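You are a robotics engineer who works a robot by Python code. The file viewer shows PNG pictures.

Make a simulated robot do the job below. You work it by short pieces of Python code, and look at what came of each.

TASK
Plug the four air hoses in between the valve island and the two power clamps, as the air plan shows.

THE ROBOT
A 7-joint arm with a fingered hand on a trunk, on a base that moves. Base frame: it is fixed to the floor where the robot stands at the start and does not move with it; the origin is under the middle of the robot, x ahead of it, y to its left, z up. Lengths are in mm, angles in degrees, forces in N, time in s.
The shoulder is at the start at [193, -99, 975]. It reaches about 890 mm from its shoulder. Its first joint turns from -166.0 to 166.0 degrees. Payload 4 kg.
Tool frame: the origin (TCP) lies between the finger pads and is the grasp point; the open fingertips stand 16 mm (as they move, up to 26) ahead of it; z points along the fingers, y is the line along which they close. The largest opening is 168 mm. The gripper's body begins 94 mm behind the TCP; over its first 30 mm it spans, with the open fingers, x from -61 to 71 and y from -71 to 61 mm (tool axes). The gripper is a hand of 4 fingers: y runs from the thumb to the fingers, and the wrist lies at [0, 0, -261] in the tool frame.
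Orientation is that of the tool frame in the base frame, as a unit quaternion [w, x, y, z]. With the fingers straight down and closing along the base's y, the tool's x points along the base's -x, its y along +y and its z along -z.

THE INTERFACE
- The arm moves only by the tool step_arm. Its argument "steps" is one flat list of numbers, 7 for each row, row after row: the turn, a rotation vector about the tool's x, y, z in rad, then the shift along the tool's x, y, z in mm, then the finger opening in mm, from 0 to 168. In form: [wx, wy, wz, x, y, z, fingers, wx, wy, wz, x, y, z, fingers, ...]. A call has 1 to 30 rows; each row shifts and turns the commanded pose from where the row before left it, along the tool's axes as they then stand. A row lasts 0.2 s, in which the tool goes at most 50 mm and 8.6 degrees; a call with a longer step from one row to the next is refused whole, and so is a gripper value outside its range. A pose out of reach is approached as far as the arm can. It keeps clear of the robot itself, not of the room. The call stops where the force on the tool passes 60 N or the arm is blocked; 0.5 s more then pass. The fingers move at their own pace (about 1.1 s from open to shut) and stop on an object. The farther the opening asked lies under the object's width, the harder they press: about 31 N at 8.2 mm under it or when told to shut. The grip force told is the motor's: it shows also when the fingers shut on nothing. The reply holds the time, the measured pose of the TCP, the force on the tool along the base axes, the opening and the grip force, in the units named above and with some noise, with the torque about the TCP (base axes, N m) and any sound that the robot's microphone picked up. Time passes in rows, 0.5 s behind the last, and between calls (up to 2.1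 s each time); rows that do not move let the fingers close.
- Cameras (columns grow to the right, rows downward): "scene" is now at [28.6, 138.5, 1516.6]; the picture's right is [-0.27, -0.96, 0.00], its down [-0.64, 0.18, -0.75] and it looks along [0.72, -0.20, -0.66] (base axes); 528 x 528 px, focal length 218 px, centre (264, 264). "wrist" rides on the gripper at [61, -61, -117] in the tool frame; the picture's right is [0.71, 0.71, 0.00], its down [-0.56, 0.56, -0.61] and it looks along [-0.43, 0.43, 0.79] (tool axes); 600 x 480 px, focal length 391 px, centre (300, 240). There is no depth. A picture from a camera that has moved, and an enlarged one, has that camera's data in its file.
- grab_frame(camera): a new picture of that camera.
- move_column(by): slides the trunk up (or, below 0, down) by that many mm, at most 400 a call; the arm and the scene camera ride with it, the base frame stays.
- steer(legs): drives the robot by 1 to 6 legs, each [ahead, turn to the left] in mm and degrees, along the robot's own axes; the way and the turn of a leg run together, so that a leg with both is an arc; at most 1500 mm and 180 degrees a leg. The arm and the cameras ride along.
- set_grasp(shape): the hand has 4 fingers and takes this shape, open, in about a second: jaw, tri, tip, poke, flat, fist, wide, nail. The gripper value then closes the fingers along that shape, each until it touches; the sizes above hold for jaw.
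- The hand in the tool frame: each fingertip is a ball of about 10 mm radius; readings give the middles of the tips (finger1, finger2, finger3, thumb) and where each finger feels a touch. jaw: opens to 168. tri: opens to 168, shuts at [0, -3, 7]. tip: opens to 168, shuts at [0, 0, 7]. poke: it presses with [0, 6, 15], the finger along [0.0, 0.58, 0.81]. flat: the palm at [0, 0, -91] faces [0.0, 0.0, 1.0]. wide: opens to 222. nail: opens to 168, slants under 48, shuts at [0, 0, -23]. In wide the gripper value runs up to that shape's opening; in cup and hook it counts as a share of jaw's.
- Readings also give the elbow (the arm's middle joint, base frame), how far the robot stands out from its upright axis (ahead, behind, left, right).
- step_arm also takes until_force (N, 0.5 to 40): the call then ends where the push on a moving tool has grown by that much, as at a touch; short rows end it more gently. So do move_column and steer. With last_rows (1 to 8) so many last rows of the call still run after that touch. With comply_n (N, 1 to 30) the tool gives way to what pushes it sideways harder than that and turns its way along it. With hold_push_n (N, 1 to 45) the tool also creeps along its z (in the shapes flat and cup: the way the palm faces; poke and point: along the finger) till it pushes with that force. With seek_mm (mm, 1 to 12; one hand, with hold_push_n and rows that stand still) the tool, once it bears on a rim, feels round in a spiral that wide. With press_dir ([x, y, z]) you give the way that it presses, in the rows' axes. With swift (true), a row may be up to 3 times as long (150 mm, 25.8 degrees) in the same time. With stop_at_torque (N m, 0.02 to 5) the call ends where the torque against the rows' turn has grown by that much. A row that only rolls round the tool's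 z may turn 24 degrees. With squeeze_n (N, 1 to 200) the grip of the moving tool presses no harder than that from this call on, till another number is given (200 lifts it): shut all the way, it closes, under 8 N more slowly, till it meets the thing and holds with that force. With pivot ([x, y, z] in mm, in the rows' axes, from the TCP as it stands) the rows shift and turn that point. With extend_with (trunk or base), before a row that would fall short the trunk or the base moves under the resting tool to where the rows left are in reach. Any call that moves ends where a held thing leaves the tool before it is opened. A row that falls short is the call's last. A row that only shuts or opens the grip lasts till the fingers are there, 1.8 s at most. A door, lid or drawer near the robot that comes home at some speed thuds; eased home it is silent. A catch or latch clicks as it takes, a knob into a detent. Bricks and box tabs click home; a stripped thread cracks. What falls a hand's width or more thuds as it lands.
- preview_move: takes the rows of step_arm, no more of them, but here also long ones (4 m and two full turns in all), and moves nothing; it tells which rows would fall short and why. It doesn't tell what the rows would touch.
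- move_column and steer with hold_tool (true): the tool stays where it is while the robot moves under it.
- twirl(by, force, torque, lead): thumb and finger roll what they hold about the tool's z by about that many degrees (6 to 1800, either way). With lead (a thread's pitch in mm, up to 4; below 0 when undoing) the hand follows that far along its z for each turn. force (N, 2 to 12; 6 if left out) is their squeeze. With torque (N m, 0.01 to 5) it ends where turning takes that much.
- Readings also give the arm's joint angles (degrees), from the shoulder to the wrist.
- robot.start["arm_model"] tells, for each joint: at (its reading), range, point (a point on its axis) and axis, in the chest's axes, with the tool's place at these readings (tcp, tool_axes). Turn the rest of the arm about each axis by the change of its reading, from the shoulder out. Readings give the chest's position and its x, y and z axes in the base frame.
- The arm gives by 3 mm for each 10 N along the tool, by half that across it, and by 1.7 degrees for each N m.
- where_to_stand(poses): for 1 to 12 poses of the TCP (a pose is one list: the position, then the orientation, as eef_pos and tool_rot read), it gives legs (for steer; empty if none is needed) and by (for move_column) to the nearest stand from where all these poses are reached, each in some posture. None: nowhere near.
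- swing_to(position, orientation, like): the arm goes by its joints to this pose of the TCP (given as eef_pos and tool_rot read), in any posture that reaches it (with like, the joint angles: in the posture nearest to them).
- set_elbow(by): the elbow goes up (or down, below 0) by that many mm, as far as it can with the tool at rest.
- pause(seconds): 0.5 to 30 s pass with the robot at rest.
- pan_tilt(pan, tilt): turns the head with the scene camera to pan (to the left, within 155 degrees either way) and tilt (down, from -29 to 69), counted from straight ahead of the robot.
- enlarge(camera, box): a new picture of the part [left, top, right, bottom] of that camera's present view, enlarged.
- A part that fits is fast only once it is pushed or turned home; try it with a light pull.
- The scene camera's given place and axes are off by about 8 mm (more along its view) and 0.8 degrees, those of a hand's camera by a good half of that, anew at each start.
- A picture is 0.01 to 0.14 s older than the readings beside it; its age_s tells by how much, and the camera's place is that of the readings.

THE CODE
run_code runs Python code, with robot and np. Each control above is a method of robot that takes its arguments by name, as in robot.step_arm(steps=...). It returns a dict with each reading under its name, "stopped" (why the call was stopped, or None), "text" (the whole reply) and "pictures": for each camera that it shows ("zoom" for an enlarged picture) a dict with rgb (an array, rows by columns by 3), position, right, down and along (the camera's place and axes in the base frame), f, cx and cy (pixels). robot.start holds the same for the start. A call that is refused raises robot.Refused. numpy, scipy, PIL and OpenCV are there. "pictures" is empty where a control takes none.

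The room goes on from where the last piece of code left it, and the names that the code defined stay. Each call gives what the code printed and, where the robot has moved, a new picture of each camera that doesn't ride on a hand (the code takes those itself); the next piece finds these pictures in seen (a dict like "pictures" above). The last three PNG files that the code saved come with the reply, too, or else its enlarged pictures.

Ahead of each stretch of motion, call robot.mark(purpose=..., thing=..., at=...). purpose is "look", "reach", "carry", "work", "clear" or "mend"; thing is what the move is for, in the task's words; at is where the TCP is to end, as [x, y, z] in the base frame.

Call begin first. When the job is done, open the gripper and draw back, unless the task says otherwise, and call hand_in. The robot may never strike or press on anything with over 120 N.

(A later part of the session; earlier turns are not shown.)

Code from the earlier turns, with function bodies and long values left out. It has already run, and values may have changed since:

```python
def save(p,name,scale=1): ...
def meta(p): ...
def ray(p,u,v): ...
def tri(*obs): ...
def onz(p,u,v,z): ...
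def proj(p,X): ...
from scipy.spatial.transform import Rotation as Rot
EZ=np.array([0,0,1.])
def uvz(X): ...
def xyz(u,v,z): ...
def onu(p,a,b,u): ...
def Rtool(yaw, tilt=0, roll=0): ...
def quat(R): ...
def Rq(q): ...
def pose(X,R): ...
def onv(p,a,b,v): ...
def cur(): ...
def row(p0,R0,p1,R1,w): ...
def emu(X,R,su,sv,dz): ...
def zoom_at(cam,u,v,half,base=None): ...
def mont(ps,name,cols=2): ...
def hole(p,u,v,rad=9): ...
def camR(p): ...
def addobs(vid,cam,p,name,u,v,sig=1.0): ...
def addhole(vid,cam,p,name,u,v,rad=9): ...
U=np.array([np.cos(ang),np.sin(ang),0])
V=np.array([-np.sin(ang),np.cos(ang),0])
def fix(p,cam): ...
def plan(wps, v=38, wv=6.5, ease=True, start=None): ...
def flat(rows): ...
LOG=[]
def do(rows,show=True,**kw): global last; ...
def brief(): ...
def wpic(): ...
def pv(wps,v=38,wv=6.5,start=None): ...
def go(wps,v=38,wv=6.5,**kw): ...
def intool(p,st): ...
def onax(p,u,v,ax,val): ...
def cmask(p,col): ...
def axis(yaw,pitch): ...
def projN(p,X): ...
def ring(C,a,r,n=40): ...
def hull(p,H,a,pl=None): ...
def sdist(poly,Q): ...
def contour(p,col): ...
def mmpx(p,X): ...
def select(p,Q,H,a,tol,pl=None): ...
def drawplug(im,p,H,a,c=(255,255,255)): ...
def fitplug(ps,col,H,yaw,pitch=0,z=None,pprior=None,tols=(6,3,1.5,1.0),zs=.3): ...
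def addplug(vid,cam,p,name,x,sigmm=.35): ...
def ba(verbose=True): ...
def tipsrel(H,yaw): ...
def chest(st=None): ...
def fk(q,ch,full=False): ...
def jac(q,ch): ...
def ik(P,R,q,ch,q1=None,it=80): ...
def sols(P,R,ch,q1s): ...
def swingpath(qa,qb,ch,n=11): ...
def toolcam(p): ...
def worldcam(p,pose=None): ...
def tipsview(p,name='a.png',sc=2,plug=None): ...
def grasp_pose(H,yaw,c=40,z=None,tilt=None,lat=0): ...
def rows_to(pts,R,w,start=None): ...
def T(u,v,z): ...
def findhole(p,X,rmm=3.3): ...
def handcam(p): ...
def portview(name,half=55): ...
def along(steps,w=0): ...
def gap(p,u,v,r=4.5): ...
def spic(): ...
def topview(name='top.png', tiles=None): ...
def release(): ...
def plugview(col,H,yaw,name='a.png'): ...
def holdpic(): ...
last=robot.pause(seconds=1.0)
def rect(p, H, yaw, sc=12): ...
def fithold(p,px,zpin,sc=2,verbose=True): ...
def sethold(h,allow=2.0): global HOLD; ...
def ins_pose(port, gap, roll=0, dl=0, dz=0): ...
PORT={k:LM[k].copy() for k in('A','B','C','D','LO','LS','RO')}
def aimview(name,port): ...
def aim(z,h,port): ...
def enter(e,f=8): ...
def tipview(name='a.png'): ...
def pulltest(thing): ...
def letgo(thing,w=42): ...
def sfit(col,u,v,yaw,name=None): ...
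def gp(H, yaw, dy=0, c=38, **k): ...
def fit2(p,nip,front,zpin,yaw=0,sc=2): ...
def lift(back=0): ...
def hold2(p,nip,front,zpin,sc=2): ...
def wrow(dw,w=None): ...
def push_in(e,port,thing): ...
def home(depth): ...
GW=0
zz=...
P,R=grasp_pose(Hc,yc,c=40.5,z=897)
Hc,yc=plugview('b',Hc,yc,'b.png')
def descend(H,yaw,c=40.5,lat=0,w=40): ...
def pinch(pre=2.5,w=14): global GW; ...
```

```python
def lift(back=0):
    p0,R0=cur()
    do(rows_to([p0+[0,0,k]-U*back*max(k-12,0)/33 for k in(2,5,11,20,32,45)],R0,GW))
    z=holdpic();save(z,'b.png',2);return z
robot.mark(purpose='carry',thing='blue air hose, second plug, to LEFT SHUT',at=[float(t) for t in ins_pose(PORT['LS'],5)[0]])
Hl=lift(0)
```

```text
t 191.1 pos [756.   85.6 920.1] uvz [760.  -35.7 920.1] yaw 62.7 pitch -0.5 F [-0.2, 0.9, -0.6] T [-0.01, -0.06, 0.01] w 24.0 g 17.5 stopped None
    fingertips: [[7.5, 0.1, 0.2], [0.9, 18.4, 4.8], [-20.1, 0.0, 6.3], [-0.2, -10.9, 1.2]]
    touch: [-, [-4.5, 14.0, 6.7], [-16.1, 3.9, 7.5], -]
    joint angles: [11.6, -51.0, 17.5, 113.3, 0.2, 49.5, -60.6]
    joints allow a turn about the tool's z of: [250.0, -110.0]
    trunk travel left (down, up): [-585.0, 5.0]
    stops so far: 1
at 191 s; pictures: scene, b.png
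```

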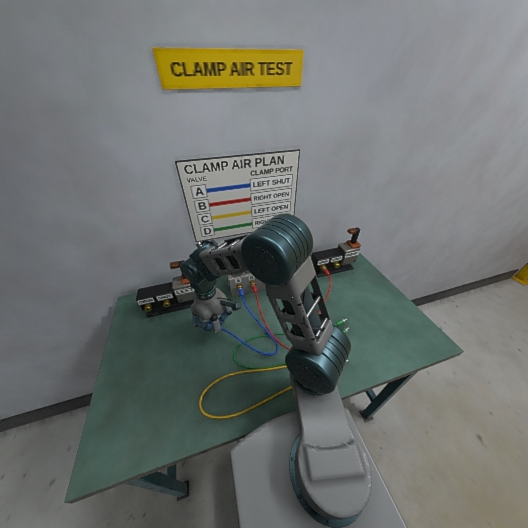

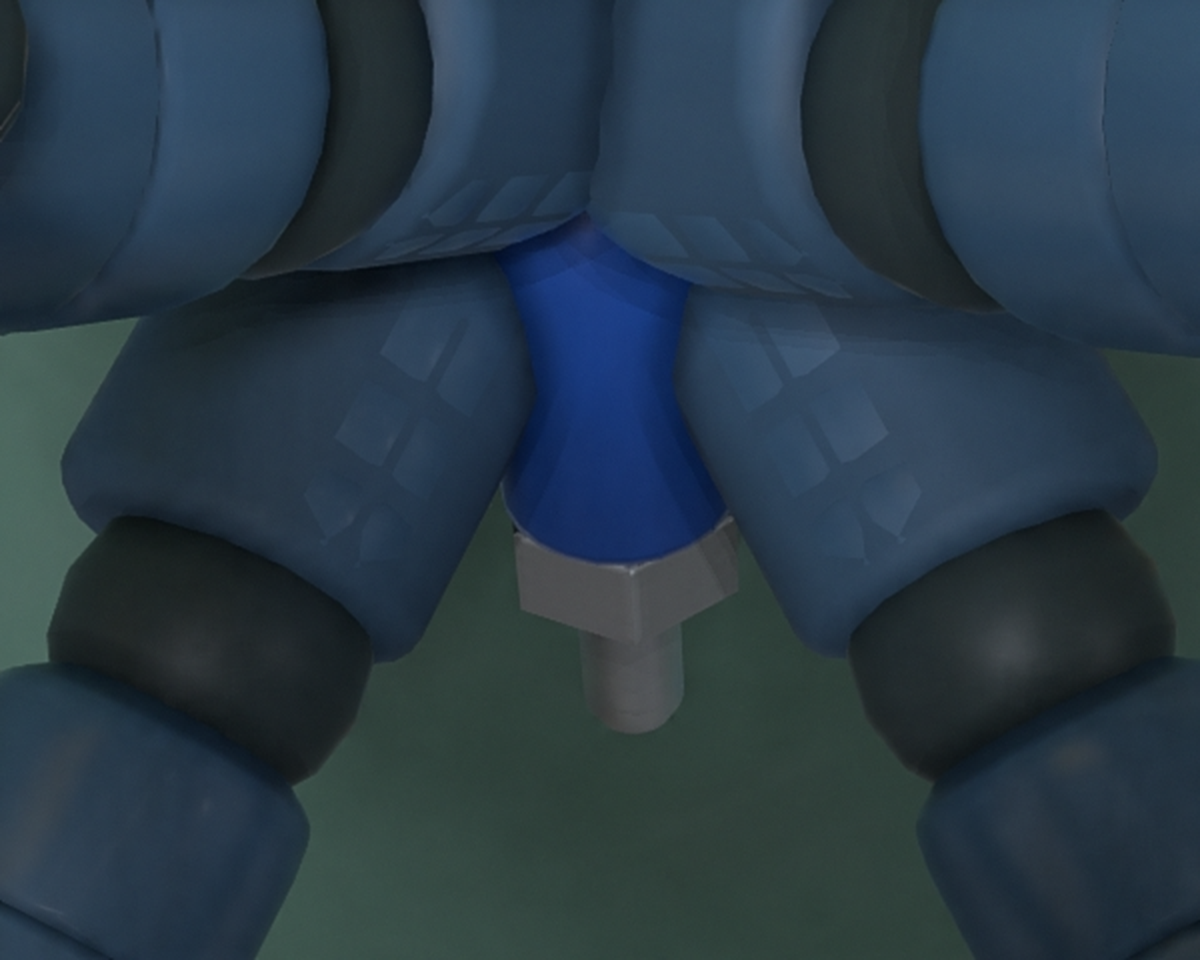

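```python
h4=hold2(Hl,(634,734),(621,564),-9.7);sethold(h4,2.0)
P,R=ins_pose(PORT['LS'],5,roll=-10);print(uvz(P))
print(ik(P,R,last['joint angles'],chest()))
def approach(wps,P,R,v=24,wv=6.5):
    go(wps+[(P-U*17+[0,0,1],R,GW),(P-U*7,R,GW)],v=v,wv=wv,show=False)
    do([wrow(U*3),wrow(U*2.5),wrow(U*1.5),wrow(U*0)])
approach([(T(785,40,945),Rtool(38,0,-4),GW)],P,R)
W,Za,h=aimview('a.png',PORT['LS']);print(h,proj(worldcam(Za),PORT['LS']));save(W,'b.png');e=aim(Za,h,PORT['LS'])
```

```text
H [38.6  1.3 -9.4] yaw 3.4 pitch 0.6 tip [53.6  2.2 -9.2]
[835.9 127.8 930.5]
(array([-20. , -28.3,  46.5,  64.8,  26.3,  74.5, -19.8]), np.float64(5.754674355686801e-06), np.float64(40.72009796176176))
t 194.5 pos [786.1 219.7 939.5] uvz [811.   91.9 939.5] yaw 21.8 pitch 0.1 F [0.6, -0.2, -1.0] T [-0.01, -0.01, -0.01] w 24.0 g 17.4 stopped None
    fingertips: [[7.5, 0.1, 0.2], [0.9, 18.4, 4.8], [-20.1, 0.0, 6.3], [-0.2, -10.9, 1.2]]
    touch: [-, [-5.6, 13.3, 6.8], [-16.6, 4.0, 7.9], -]
    joint angles: [-10.5, -37.2, 33.7, 83.9, 13.7, 65.4, -23.6]
    joints allow a turn about the tool's z of: [200.0, -150.0]
    trunk travel left (down, up): [-585.0, 5.0]
    stops so far: 1
(np.float64(373.07124097176626), np.float64(393.51313197636244), 1523) [380.2 396.3]
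hole-port [ 0.1 -1.2 -0.3] hole-tip (u,v,z) [31.5 19.4 -8.8]
at 195 s; pictures: scene, a.png, b.png
```

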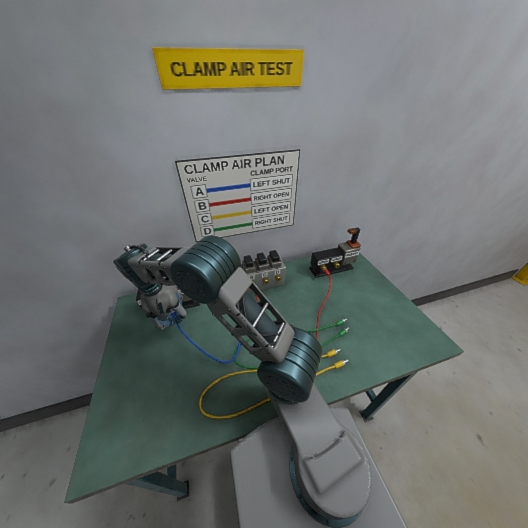

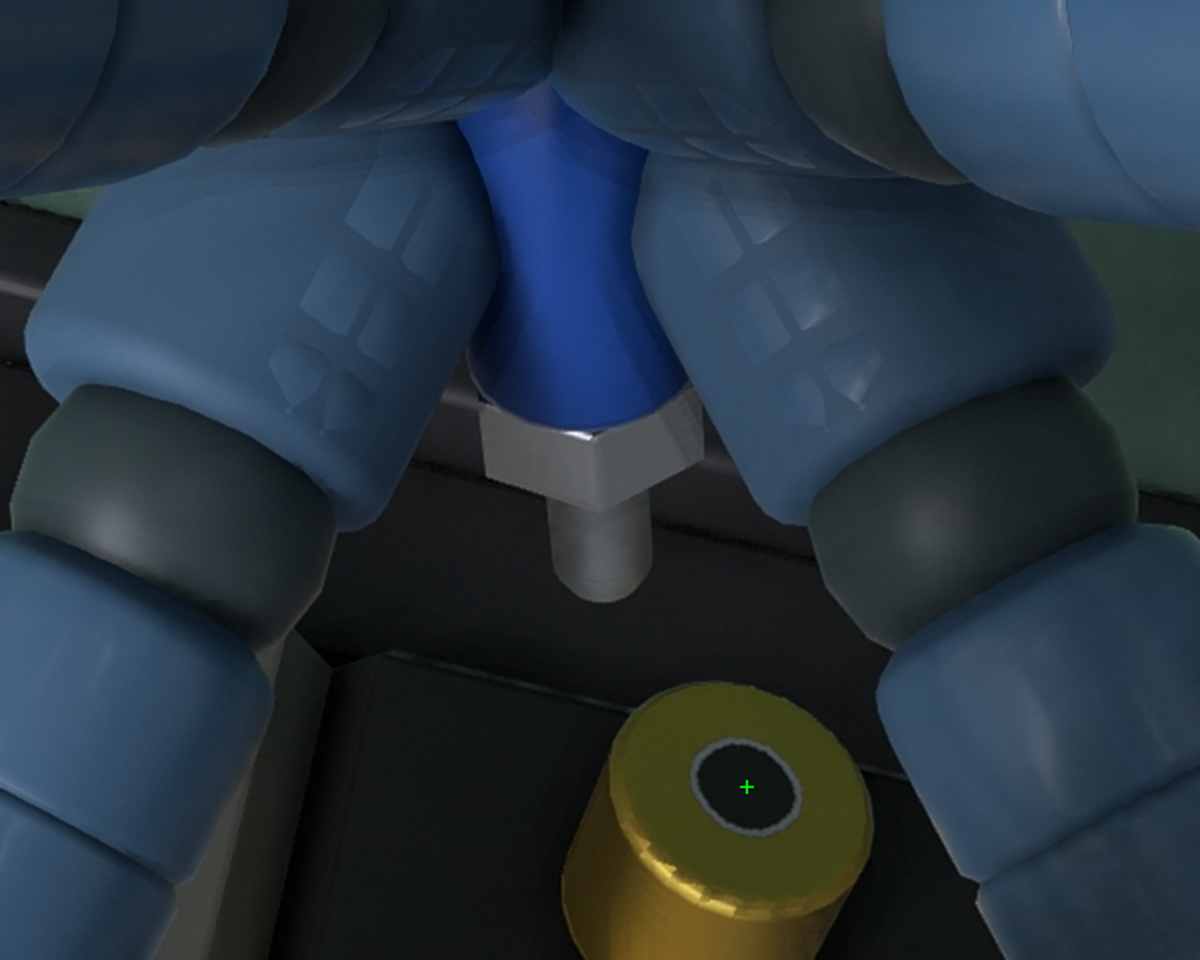

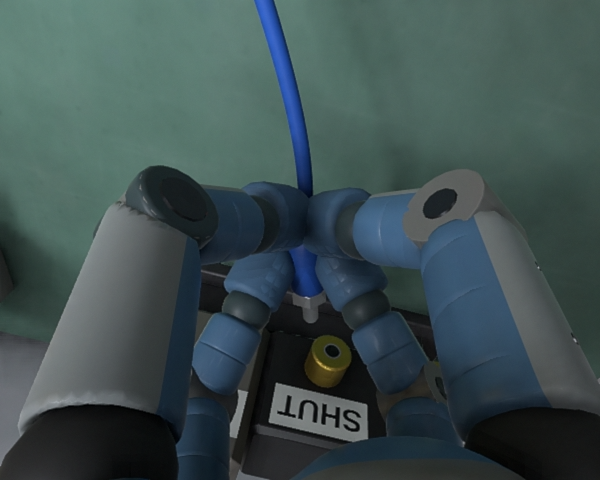

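```python
print(LOG[-2]['text'])
for roll in(-10,-7):
    P,R=ins_pose(PORT['LS']-V*1.0,5,roll=roll)
    for v,wv in((14,4),(9,2.5)): print(roll,v,pv([(P-U*17+[0,0,1],R,GW),(P-U*7,R,GW),(P+U*25,R,GW)],v,wv))
```

```text
t: 193.4
eef_pos: [778.4, 218.7, 941.1]
tool_rot: [0.034, 0.199, 0.978, -0.049]
ft_force: [0.7, -0.1, -0.5]
ft_torque: [-0.04, 0.03, -0.01]
width: 24.0
grasp_force: 18.0
shape: jaw
fingertips: [[7.5, 0.1, 0.2], [0.9, 18.4, 4.8], [-20.1, 0.0, 6.3], [-0.2, -10.9, 1.2]]
touch: [-, [-4.1, 14.4, 5.7], [-16.3, 3.9, 7.2], -]
joint angles: [-10.3, -38.2, 32.6, 85.7, 13.5, 64.9, -22.8]
elbow: [605.2, 33.2, 1302.1]
joints allow a turn about the tool's z of: [200.0, -150.0]
trunk travel left (down, up): [-585.0, 5.0]
robot x, y, heading: [290.6, -169.3, 8.0]
stands out: [601.0, 255.0, 403.0, 267.0]
chest position: [291.2, -167.4, 1101.0]
chest axes: [[0.9909, 0.1349, -0.0003], [-0.1349, 0.9909, -0.0009], [0.0002, 0.0009, 1.0]]
head pan, tilt: [-15.5, 41.3]
stops so far: 1
stopped in row 10: the held thing left the tool; the commanded pose is now the measured one
-10 14 (10, 'every row is in reach')
-10 9 (14, 'every row is in reach')
-7 14 (10, 'every row is in reach')
-7 9 (14, 'every row is in reach')
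at 198 s; pictures: scene
```

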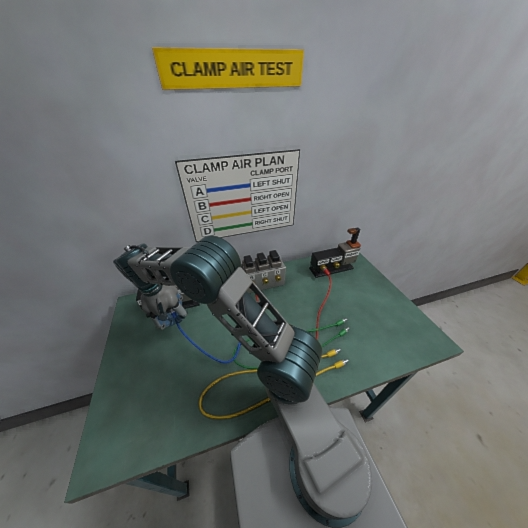

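```python
def held():
    l=[x for x in last['text'].split('\n') if x.startswith('touch')]
    if not l or last['grasp_force']<3: return False
    t=last.get('touch');return True
def approach(wps,P,R,v=24,wv=6.5):
    go(wps+[(P-U*17+[0,0,1],R,GW),(P-U*7,R,GW)],v=v,wv=wv,show=False)
    if last['stopped'] or np.linalg.norm(cur()[0]-(P-U*7))>5:
        brief();return False
    do([wrow(U*3),wrow(U*2.5),wrow(U*1.5),wrow(U*0)]);return True
PORT['LS']=PORT['LS']-V*1.0
P,R=ins_pose(PORT['LS'],5,roll=-10)
ok=approach([],P,R,16,4.5)
W,Za,h=aimview('a.png',PORT['LS']);print(h,proj(worldcam(Za),PORT['LS']));save(W,'b.png');e=aim(Za,h,PORT['LS'])
```

```text
t 203.7 pos [804.  257.8 932.8] uvz [834.8 126.7 932.8] yaw 5.6 pitch 0.4 F [0.6, -0.9, -0.6] T [-0.02, 0.0, 0.06] w 23.8 g 17.5 stopped None
    fingertips: [[7.5, 0.1, 0.2], [0.9, 18.4, 4.8], [-20.1, 0.0, 6.3], [-0.2, -10.9, 1.2]]
    touch: [-, [-4.5, 15.1, 5.6], [-16.1, 4.0, 8.2], -]
    joint angles: [-20.1, -27.8, 45.8, 65.9, 24.9, 74.1, -18.7]
    joints allow a turn about the tool's z of: [250.0, -150.0]
    trunk travel left (down, up): [-585.0, 5.0]
    stops so far: 1
(np.float64(311.94612590799034), np.float64(314.8371670702179), 1652) [304.7 304.5]
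hole-port [1.  1.2 1. ] hole-tip (u,v,z) [ 7.1  1.5 -1.1]
at 204 s; pictures: scene, a.png, b.png
```

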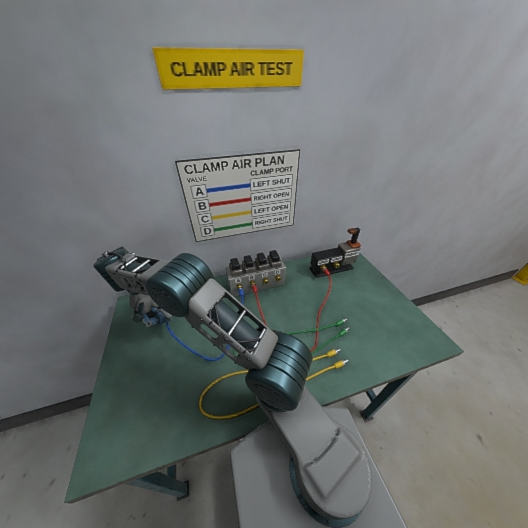

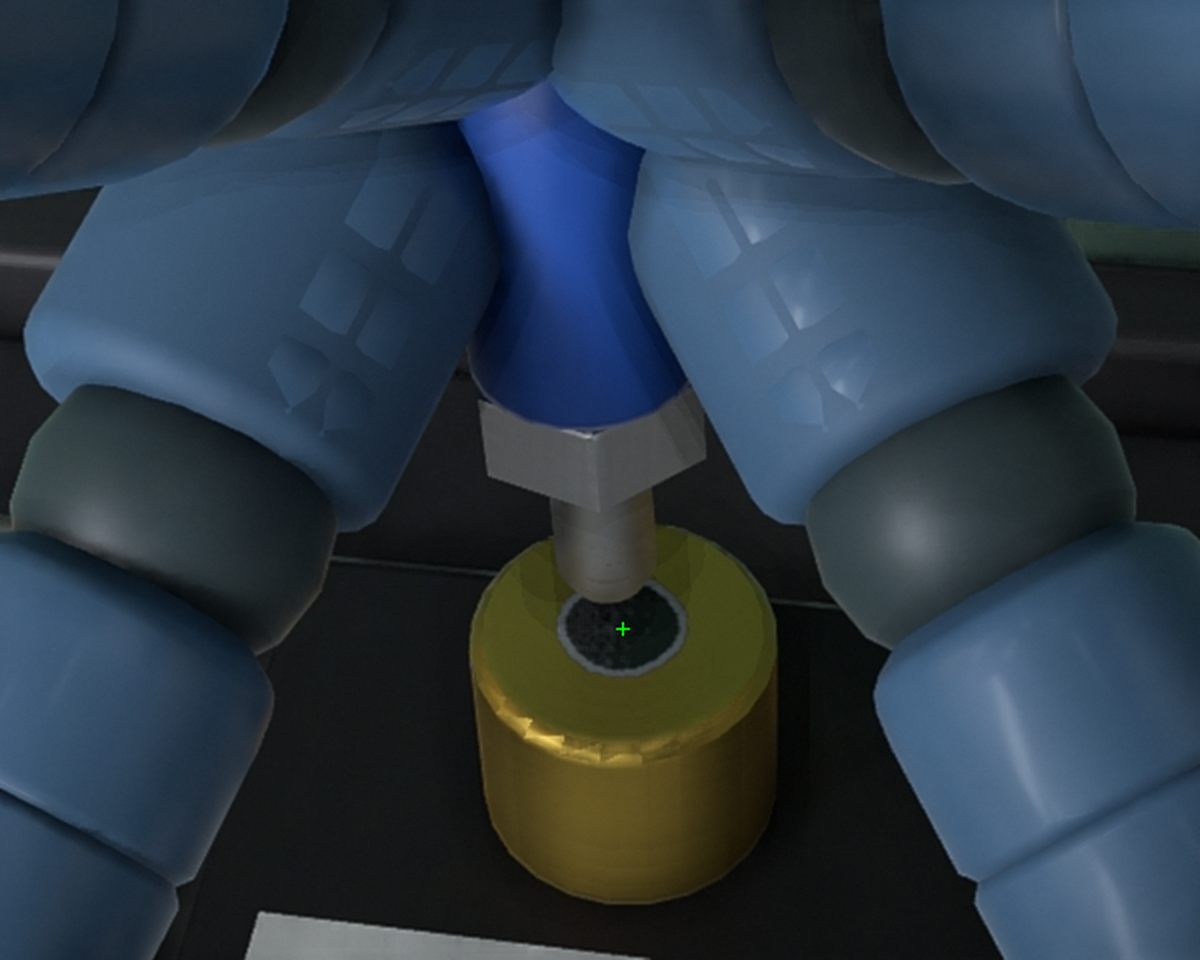

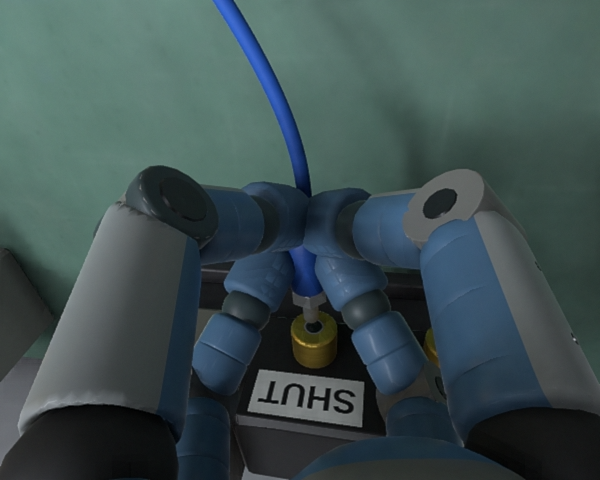

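```python
e[1]=1.2
def home(depth,F=35):
    f0=-np.dot(last['ft_force'],U);n=int(np.ceil((15-depth+(F-f0)*.5+3-6)/1.4))
    do([wrow(U*2)]*3+[wrow(U*1.4)]*min(n,26),until_force=float(np.clip(F-f0,15,34)));return 'snap' in last['text']
d=push_in(e,PORT['LS'],'blue air hose plug into LEFT SHUT')
if d>4: print('snap',home(d))
zz=tipview()
```

```text
t 207.2 pos [819.3 260.4 931.4] uvz [850.3 126.8 931.4] yaw 5.6 pitch 0.3 F [-3.8, -1.8, 0.4] T [-0.02, 0.04, -0.02] w 23.8 g 18.1 stopped None
    fingertips: [[7.5, 0.1, 0.2], [0.0, 16.6, 6.3], [-20.1, 0.0, 6.3], [-0.2, -10.9, 1.2]]
    touch: [-, [-5.2, 13.5, 6.0], [-16.0, 3.9, 6.9], -]
    joint angles: [-23.0, -23.2, 49.7, 59.3, 29.9, 76.5, -25.3]
    joints allow a turn about the tool's z of: [240.0, -140.0]
    trunk travel left (down, up): [-585.0, 5.0]
    stops so far: 1
depth 8.4
t 210.8 pos [829.1 265.1 931.3] uvz [860.7 129.9 931.3] yaw 5.4 pitch -0.4 F [-26.5, -10.3, 4.8] T [-0.13, 0.09, -0.26] w 23.6 g 17.9 stopped None
    fingertips: [[7.5, 0.1, 0.2], [0.3, 16.1, 3.6], [-20.1, 0.0, 6.3], [-0.2, -10.9, 1.2]]
    touch: [-, [-4.5, 12.4, 6.4], [-16.2, 4.5, 6.8], -]
    joint angles: [-38.4, -2.7, 53.6, 53.1, 36.3, 78.4, -36.9]
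    out of reach, approached as far as the arm can: row 16 (row 16: the arm can't take that pose from this posture; short by 3.0 mm and 1.0 degrees)
    joints allow a turn about the tool's z of: [220.0, -130.0]
    trunk travel left (down, up): [-585.0, 5.0]
    heard: snap
    stops so far: 1
snap True
tip uvz [914.2 127.  921.5]
at 211 s; pictures: scene, a.png
```

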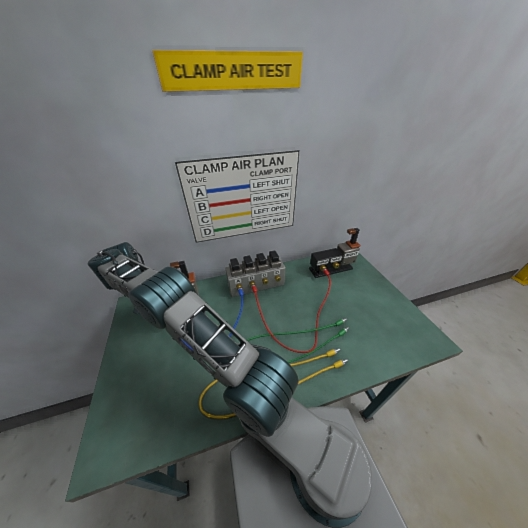

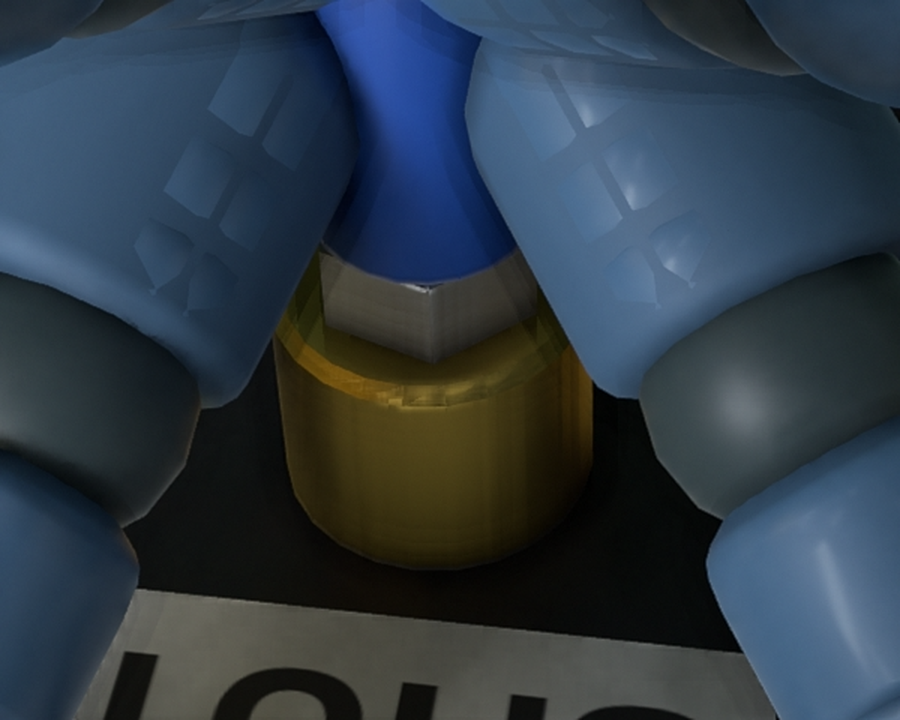

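```python
robot.mark(purpose='work',thing='light pull on the blue plug in LEFT SHUT',at=[float(t) for t in cur()[0]])
do([wrow(-U*3)]*4+[wrow(0*U)])
if pulltest('the blue plug in LEFT SHUT'):
    letgo('blue air hose plug in LEFT SHUT',40);save(wpic(),'b.png');topview()
```

```text
t 212.1 pos [828.6 262.8 933.2] uvz [859.8 127.7 933.2] yaw 5.7 pitch 0.2 F [-2.3, -1.5, 0.5] T [-0.02, 0.02, -0.04] w 23.5 g 17.9 stopped stopped in row 5: the held thing left the tool; the commanded pose is now the measured one
    fingertips: [[7.5, 0.1, 0.2], [-0.5, 16.9, 5.6], [-20.1, 0.0, 6.3], [-0.2, -10.9, 1.2]]
    touch: [-, [-4.0, 13.0, 6.2], [-15.5, 3.6, 6.5], -]
    joint angles: [-37.0, -4.3, 49.7, 58.9, 30.8, 76.0, -31.3]
    joints allow a turn about the tool's z of: [230.0, -140.0]
    trunk travel left (down, up): [-584.0, 6.0]
    stops so far: 1
    stopped in row 5: the held thing left the tool; the commanded pose is now the measured one
t 213.6 pos [825.5 263.9 931.7] uvz [857.  129.3 931.7] yaw 5.6 pitch 0.6 F [8.3, 2.6, 0.6] T [0.02, -0.07, 0.07] w 23.5 g 17.7 stopped None
    mean force: [7.54, 2.88, 0.73]
    fingertips: [[7.5, 0.1, 0.2], [-0.5, 16.9, 5.6], [-20.1, 0.0, 6.3], [-0.2, -10.9, 1.2]]
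    touch: [-, [-5.1, 13.9, 5.9], [-16.4, 3.8, 7.7], -]
    joint angles: [-37.3, -3.7, 48.0, 61.8, 28.3, 74.3, -28.9]
    joints allow a turn about the tool's z of: [240.0, -140.0]
    trunk travel left (down, up): [-584.0, 6.0]
    stops so far: 1
pull 8.6 N, moved -2.9 mm
t 216.6 pos [813.3 260.6 962. ] uvz [844.4 128.  962. ] yaw 5.6 pitch 0.0 F [0.3, -0.1, 0.2] T [-0.01, 0.07, -0.01] w 40.6 g 0.0 stopped None
    fingertips: [[29.5, -0.8, 6.9], [0.3, 30.0, 7.1], [-29.8, 0.2, 7.4], [0.3, -29.1, 7.3]]
    joint angles: [-37.1, -5.7, 45.0, 61.1, 35.4, 78.3, -34.4]
    joints allow a turn about the tool's z of: [230.0, -130.0]
    trunk travel left (down, up): [-584.0, 6.0]
    stops so far: 1
at 217 s; pictures: scene, b.png, top.png
```

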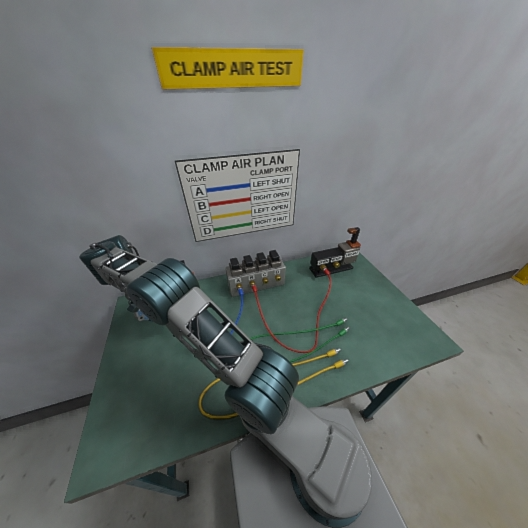

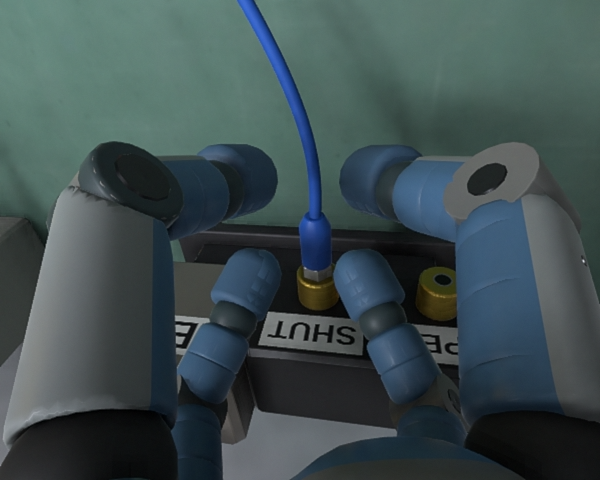

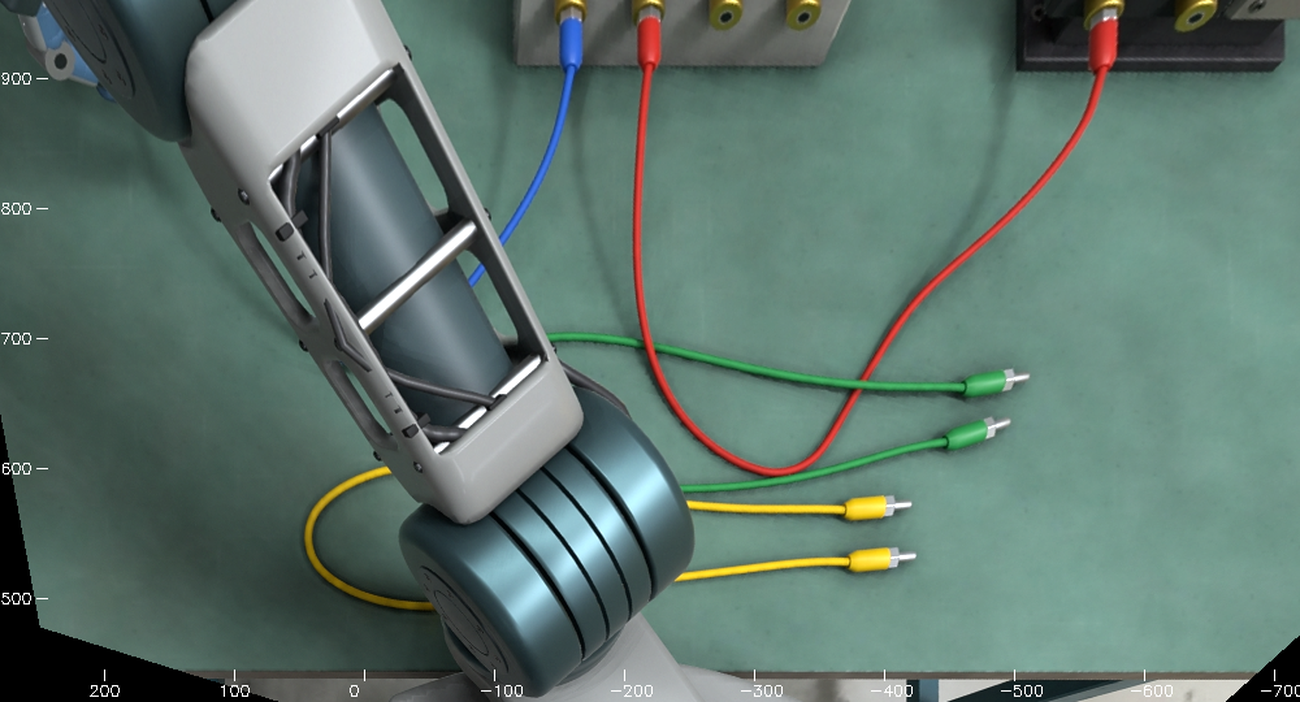

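```python
Hy1,yy1=sfit('y',570,-404,-79,'c.png');Hy2,yy2=sfit('y',531,-407,-78)
Hg1,yg1=sfit('g',668,-495,-72,'b.png');Hg2,yg2=sfit('g',630,-480,-65)
Hc,yc=Hy1,yy1
P,R=grasp_pose(Hc,yc,c=40.5,z=897)
wps=[(T(785,50,975),Rtool(-5,0,-3),40),(T(690,-190,972),Rtool(-45),40),(P+T(14,22,26),Rtool(yc+4),40),(P,R,40)]
def simrows(rows):
    q=np.array(last['joint angles']);ch=chest();p,Rr=fk(q,ch);out=[]
    for r in rows:
        p=p+Rr@np.array(r[3:6]);Rr=Rr@Rot.from_rotvec(r[:3]).as_matrix();q,e,s=ik(p,Rr,q,ch);out.append((q,e,s))
    return out
for q,e,s in simrows(plan(wps,40,7))[::3]: print(q,round(e,1),round(s))
print(pv(wps,40,7))
```

```text
y [ 626.7 -307.3  868.   -75.6   -0. ] 4.4 [254] [ 569.9 -403.1  868. ]
y [ 588.3 -316.8  868.   -75.4   -0. ] 4.7 [265] [ 530.4 -406.3  868. ]
g [ 736.6 -380.9  868.   -70.5   -0. ] 16.4 [222] [ 666.7 -493.2  868. ]
g [ 698.  -372.3  868.   -62.4   -0. ] 14.9 [217] [ 629.9 -478.6  868. ]
[-37.1  -3.4  38.3  71.6  23.8  74.6 -23.3] 0.0 43
[-35.4   6.3  12.5 107.8   4.3  61.3  -3. ] 0.0 111
[-29.5  14.8  -4.1 128.1   2.1  56.7   2.5] 0.0 128
[-19.1  24.2 -17.7 141.4  -0.   56.2   2.2] 0.0 130
[-21.6  61.4 -20.  147.   -0.2  52.8 -16.1] 0.5 112
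[-19.4  83.   -8.2 147.   -0.3  41.1 -26.3] 0.0 112
(17, 'every row is in reach')
at 217 s; pictures: scene, c.png, b.png
```

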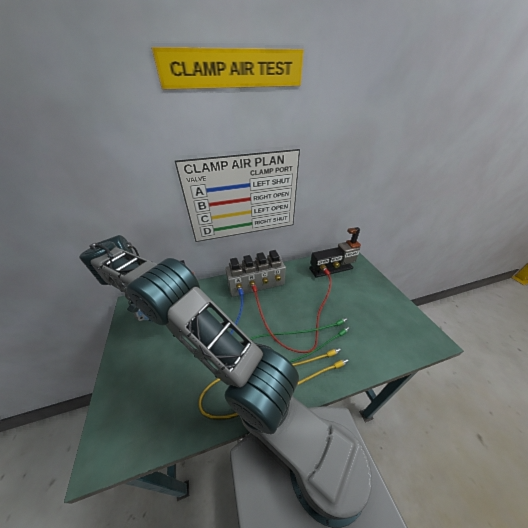

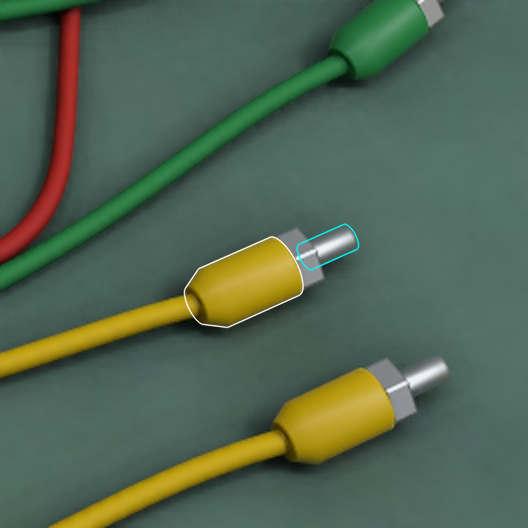

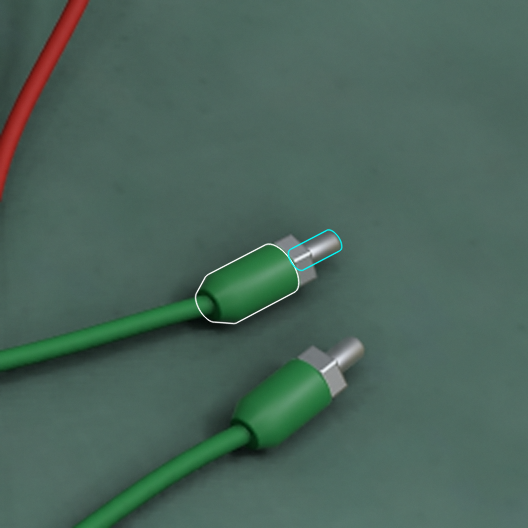

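```python
ch=chest();qa=np.array(last['joint angles'])
Ps,Rs=grasp_pose(Hc,yc,c=40.5,z=915)
for q1 in(-35,-45,-55):
    qb,e,s=ik(Ps,Rs,[q1,95,5,138,0,38,-20],ch,q1);sp=swingpath(qa,qb,ch,9);print(q1,qb,round(e,2),round(s))
    print(np.array([[*uvz(p[:3]),p[3]] for p in sp]).round().astype(int).tolist())
    print('y2',ik(*grasp_pose(Hy2,yy2,c=40.5,z=871),qb,ch,q1)[:2])
```

```text
code28:5: RuntimeWarning: invalid value encountered in arccos
  P,R=fk(qa+(qb-qa)*t,ch);out.append([*P,np.degrees(np.arccos(-R[2,2]))])
-35 [-35.   99.7   0.4 135.2  -0.   44.4 -26.3] 0.02 127
code96:5: RuntimeWarning: invalid value encountered in cast
  print(np.array([[*uvz(p[:3]),p[3]] for p in sp]).round().astype(int).tolist())
[[845, 128, 962, 9], [879, 22, 964, 10], [884, -83, 963, 10], [861, -180, 961, 10], [816, -260, 957, 9], [757, -319, 950, 8], [690, -355, 942, 6], [624, -369, 932, 3], [566, -363, 922, -9223372036854775808]]
y2 (array([-35. , 108.3,   6.3, 140. ,  -0. ,  33.7, -35.1]), np.float64(2.4776318083311055e-05))
-45 [-45.  108.3   5.8 128.7  -0.   45.6 -24.9] 0.0 132
[[845, 128, 962, 9], [879, 28, 962, 10], [884, -73, 961, 10], [863, -166, 957, 10], [821, -245, 953, 9], [763, -306, 946, 7], [697, -346, 939, 5], [629, -364, 931, 3], [566, -363, 922, -9223372036854775808]]
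y2 (array([-45. , 115.9,  10.9, 133.6,  -0. ,  35.5, -32.8]), np.float64(1.390853087892799e-05))
-55 [-55.  116.2  10.8 122.1  -0.   47.1 -22.8] 0.0 132
[[845, 128, 962, 9], [878, 34, 961, 10], [884, -61, 958, 10], [865, -151, 954, 10], [825, -229, 950, 9], [769, -291, 943, 7], [703, -334, 937, 5], [633, -357, 929, 3], [566, -363, 922, -9223372036854775808]]
y2 (array([-55. , 123.1,  15.1, 127.5,  -0. ,  37.4, -30. ]), np.float64(9.384580903191623e-06))
at 217 s; pictures: none, as the robot has not moved
```

```python
robot.mark(purpose='reach',thing='yellow air hose, first plug',at=[float(t) for t in P-[0,0,25]])
go([(T(785,55,975),Rtool(-3,0,-3),40),(T(705,-150,972),Rtool(-35),40)],v=40,wv=7)
ch=chest();qa=np.array(last['joint angles'])
Ps,Rs=grasp_pose(Hc,yc,c=40.5,z=905)
for q1 in(-35,-45):
    qb,e,s=ik(Ps,Rs,[q1,95,5,138,0,38,-20],ch,q1);sp=swingpath(qa,qb,ch,9);print(q1,qb,round(e,2),round(s))
    print(np.array([[*uvz(p[:3])] for p in sp]).round().astype(int).tolist())
```

```text
t 219.0 pos [719.8 -35.3 973.3] uvz [ 705.  -149.3  973.3] yaw -35.0 pitch 0.2 F [-0.2, -0.3, -0.5] T [-0.02, -0.01, 0.0] w 40.6 g 0.0 stopped None
    fingertips: [[29.5, -0.8, 6.9], [-0.5, 29.5, 6.7], [-29.8, 0.2, 7.4], [0.3, -29.1, 7.3]]
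    joint angles: [-24.0, 22.5, -14.1, 137.4, 0.1, 56.3, -0.9]
    joints allow a turn about the tool's z of: [180.0, -200.0]
    trunk travel left (down, up): [-584.0, 6.0]
    stops so far: 1
-35 [-35.   99.6   1.9 135.8  -0.   42.3 -26.2] 0.01 127
[[706, -150, 975], [707, -180, 967], [702, -211, 960], [692, -242, 952], [677, -271, 945], [656, -299, 937], [630, -324, 929], [600, -346, 920], [566, -363, 912]]
-45 [-45.  108.2   7.2 129.2  -0.   43.6 -24.8] 0.0 132
[[706, -150, 975], [708, -176, 968], [706, -205, 962], [697, -234, 955], [683, -264, 947], [662, -292, 939], [636, -319, 930], [603, -343, 921], [566, -363, 912]]
at 219 s; pictures: scene
```

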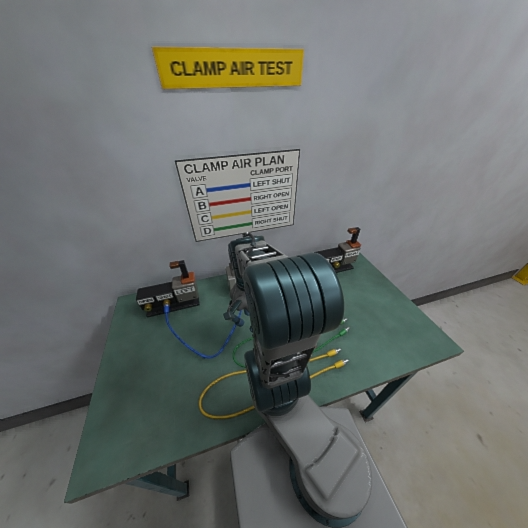

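```python
def swing(P,R,qb):
    global last
    last=robot.swing_to(position=[float(t) for t in P],orientation=[float(t) for t in quat(R)],like=[float(t) for t in qb]);LOG.append(last);brief()
qb,e,s=ik(Ps,Rs,[-38,100,3,134,0,42,-26],ch,-38)
swing(Ps,Rs,qb)
Hc,yc=plugview('y',Hc,yc,'b.png');tipsrel(Hc,yc)
```

```text
t 221.7 pos [ 617.4 -267.9  912.1] uvz [ 566.9 -362.7  912.1] yaw -75.5 pitch -0.2 F [0.1, 0.1, -0.6] T [0.03, 0.02, 0.0] w 40.6 g 0.1 stopped None
    fingertips: [[29.5, -0.8, 6.9], [-0.5, 29.5, 6.7], [-29.8, 0.2, 7.4], [0.3, -29.1, 7.3]]
    joint angles: [-34.5, 99.5, 1.7, 135.8, -0.3, 42.6, -26.4]
    trunk travel left (down, up): [-584.0, 6.0]
    stops so far: 1
plug [ 626.9 -307.3  868.   -76.3    0.1] 17.6 [341] moved [ 0.2 -0.  -0. ]
f1 rearL s 62.3 lat 20.1 dz 37.4
f2 frontL s 19.7 lat 20.9 dz 37.4
f3 frontR s 19.1 lat -20.5 dz 36.6
th rearR s 61.1 lat -20.6 dz 36.8
at 222 s; pictures: scene, b.png
```

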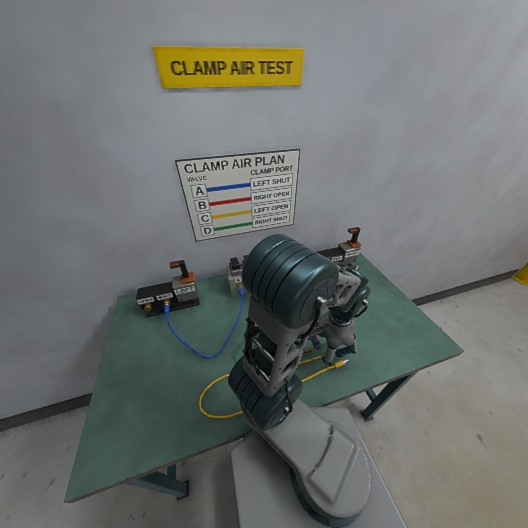

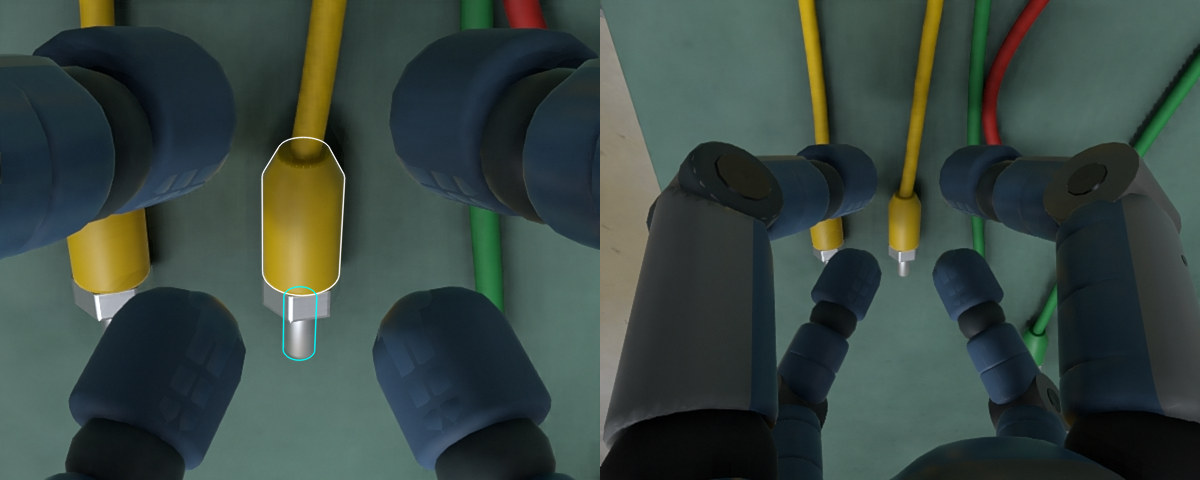

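```python
descend(Hc,yc)
if cur()[0][2]<881.5:
    g=pinch();zgrip=cur()[0][2];Hb=holdpic();save(Hb,'a.png',1)
    if g>15:
        robot.mark(purpose='carry',thing='yellow air hose, first plug, to LEFT OPEN',at=[float(t) for t in ins_pose(PORT['LO'],5)[0]])
        Hl=lift(0)
```

```text
t 224.6 pos [ 617.1 -267.1  878. ] uvz [ 566.8 -361.8  878. ] yaw -76.6 pitch 0.3 F [-0.5, -0.3, 1.9] T [0.05, -0.04, 0.04] w 40.1 g 0.0 stopped stopped in row 9: the force on the tool changed by as much as was asked; the commanded pose now lies on the row's line, as far along as the tool got
    fingertips: [[29.0, 0.1, 6.9], [-0.5, 29.5, 6.7], [-29.8, 0.2, 7.4], [0.3, -29.1, 7.3]]
    joint angles: [-39.7, 103.4, 10.2, 134.6, 0.1, 35.0, -24.5]
    joints allow a turn about the tool's z of: [190.0, -150.0]
    trunk travel left (down, up): [-583.0, 7.0]
    stops so far: 1
    stopped in row 9: the force on the tool changed by as much as was asked; the commanded pose now lies on the row's line, as far along as the tool got
f1 rearL s 61.7 lat 20.6 dz 3.0
f2 frontL s 20.1 lat 20.4 dz 3.4
f3 frontR s 20.3 lat -21.1 dz 2.8
th rearR s 62.3 lat -20.3 dz 2.7
t 226.8 pos [ 617.1 -268.9  876.9] uvz [ 566.5 -363.6  876.9] yaw -76.6 pitch 0.6 F [0.8, 0.8, 5.1] T [-0.08, -0.06, -0.02] w 20.0 g 17.1 stopped None
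    mean force: [0.05, -0.01, 6.08]
    fingertips: [[11.6, -0.2, 4.4], [-0.9, 17.9, 6.8], [-20.4, -0.6, 6.1], [-0.2, -13.0, 4.1]]
    touch: [-, [-4.6, 14.3, 8.1], [-16.6, 4.0, 7.3], -]
    joint angles: [-39.8, 103.3, 10.4, 134.7, 0.3, 34.4, -24.4]
    joints allow a turn about the tool's z of: [190.0, -150.0]
    trunk travel left (down, up): [-583.0, 7.0]
    stops so far: 1
t 228.4 pos [ 616.3 -267.6  921. ] uvz [ 565.9 -362.2  921. ] yaw -76.4 pitch 0.4 F [0.2, 0.4, -0.9] T [0.02, 0.03, 0.02] w 19.5 g 17.8 stopped None
    fingertips: [[11.6, -0.2, 4.4], [-0.9, 17.9, 6.8], [-20.4, -0.6, 6.1], [-0.2, -13.0, 4.1]]
    touch: [-, [-4.0, 14.1, 7.1], [-16.2, 4.0, 6.6], -]
    joint angles: [-39.6, 103.4, 2.7, 132.8, 0.2, 44.1, -24.7]
    joints allow a turn about the tool's z of: [190.0, -150.0]
    trunk travel left (down, up): [-583.0, 7.0]
    stops so far: 1
at 228 s; pictures: scene, a.png, b.png
```

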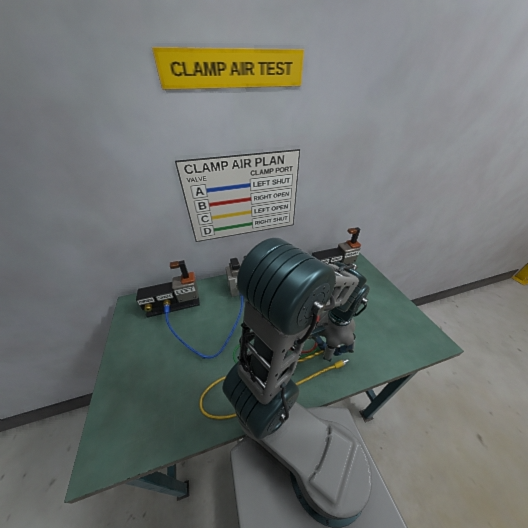

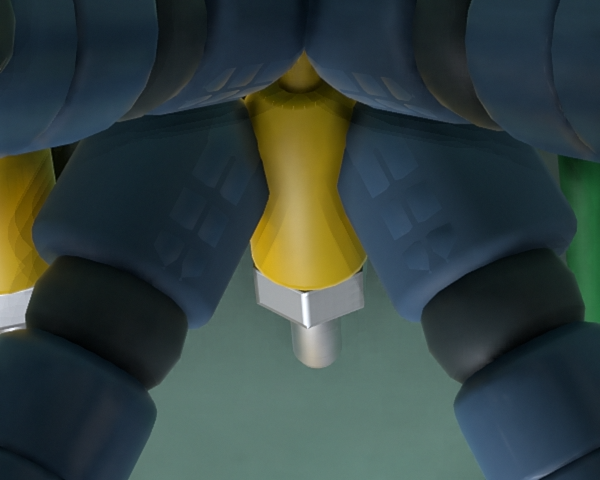

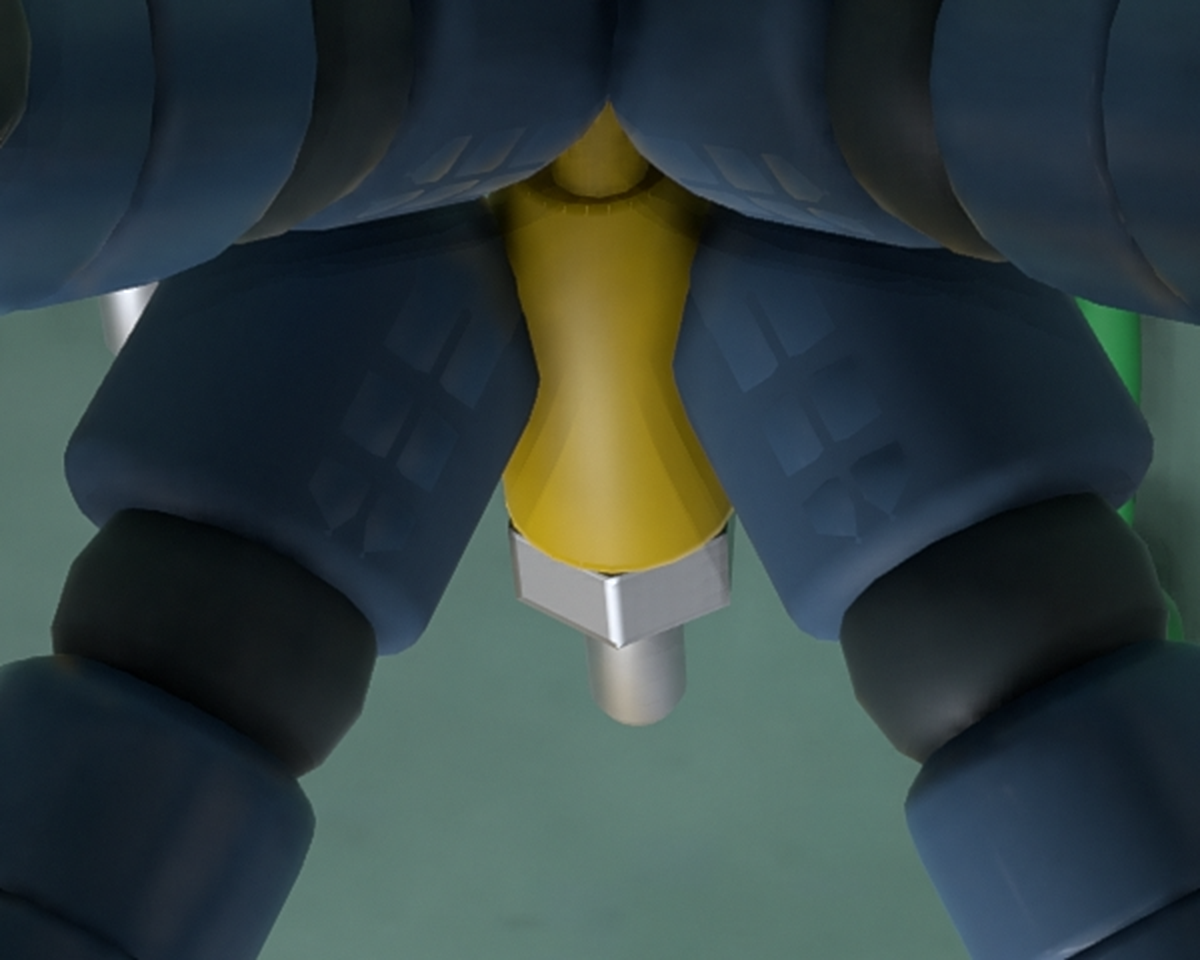

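```python
h5=fithold(Hl,[(638,726),(619,573),(599,214)],-9.5);hold2(Hl,(638,726),(619,573),-9.5);sethold(h5,2.0)
P,R=ins_pose(PORT['LO'],5);print(uvz(P))
wps=[(T(625,-335,968),Rtool(-58),GW),(T(710,-190,985),Rtool(-12),GW),(T(755,0,982),Rtool(18),GW),(T(790,150,952),Rtool(14),GW)]
full=wps+[(P-U*17+[0,0,1],R,GW),(P-U*7,R,GW)]
rows=plan(full,34,7);print(len(rows))
for q,e,s in simrows(rows)[::3]: print(q,round(e,1),round(s))
print(pv(full,34,7))
```

```text
H [ 39.5   1.4 -10.5] yaw 3.6 pitch -2.2 tip [ 54.4   2.4 -11.1] res [-1.1 -1.   1.8  2.  -0.7 -0.9]
H [ 39.8   1.3 -10.5] yaw 4.6 pitch -2.4 tip [ 54.8   2.6 -11.1]
[834.7 191.2 930.6]
24
[-40.2 101.8   2.1 131.4   0.2  46.2 -25.3] 0.0 129
[-43.9  92.6   0.5 123.7   0.   55.7 -31.1] 0.0 127
[-49.4  84.6   1.1 120.8   0.1  58.1 -38. ] 0.0 124
[-55.2  76.1   2.6 118.1   0.1  59.3 -44. ] 0.0 123
[-61.3  66.7   6.1 114.    0.1  59.9 -44.2] 0.0 121
[-65.5  55.3  13.3 105.1   0.1  61.6 -43.7] 0.0 115
[-67.6  45.1  24.6  91.6   0.1  63.8 -30.5] 0.0 104
[-66.5  34.2  40.1  72.8   1.7  65.9 -15.5] 0.0 84
(24, 'every row is in reach')
at 228 s; pictures: scene
```

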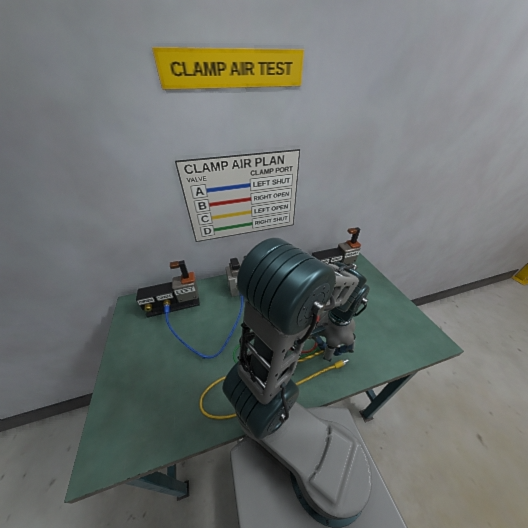

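```python
robot.mark(purpose='carry', thing='yellow hose plug to LEFT clamp OPEN port', at=[float(x) for x in P])
ok=approach(wps,P,R,34,7)
print(ok)
W,Za,h=aimview('a.png',PORT['LO'])
e=aim(Za,h,PORT['LO'])
print(e)
```

```text
t 234.6 pos [794.8 319.5 930.7] uvz [835.5 189.  930.7] yaw 5.4 pitch 2.0 F [0.1, -0.5, -1.1] T [-0.01, 0.03, 0.01] w 19.2 g 17.9 stopped None
    fingertips: [[10.9, 0.5, 3.7], [-0.9, 17.9, 6.8], [-20.4, -0.6, 6.1], [-0.2, -13.0, 4.1]]
    touch: [-, [-4.7, 13.9, 8.6], [-15.0, 4.2, 7.4], -]
    joint angles: [-60.1, 26.6, 45.6, 64.9, 2.3, 67.6, -11.3]
    joints allow a turn about the tool's z of: [250.0, -170.0]
    trunk travel left (down, up): [-583.0, 7.0]
    stops so far: 1
True
hole-port [ 0.6 -0.3  0.7] hole-tip (u,v,z) [4.8 2.  0.8]
[4.8 2.  0.8]
at 235 s; pictures: scene, a.png
```

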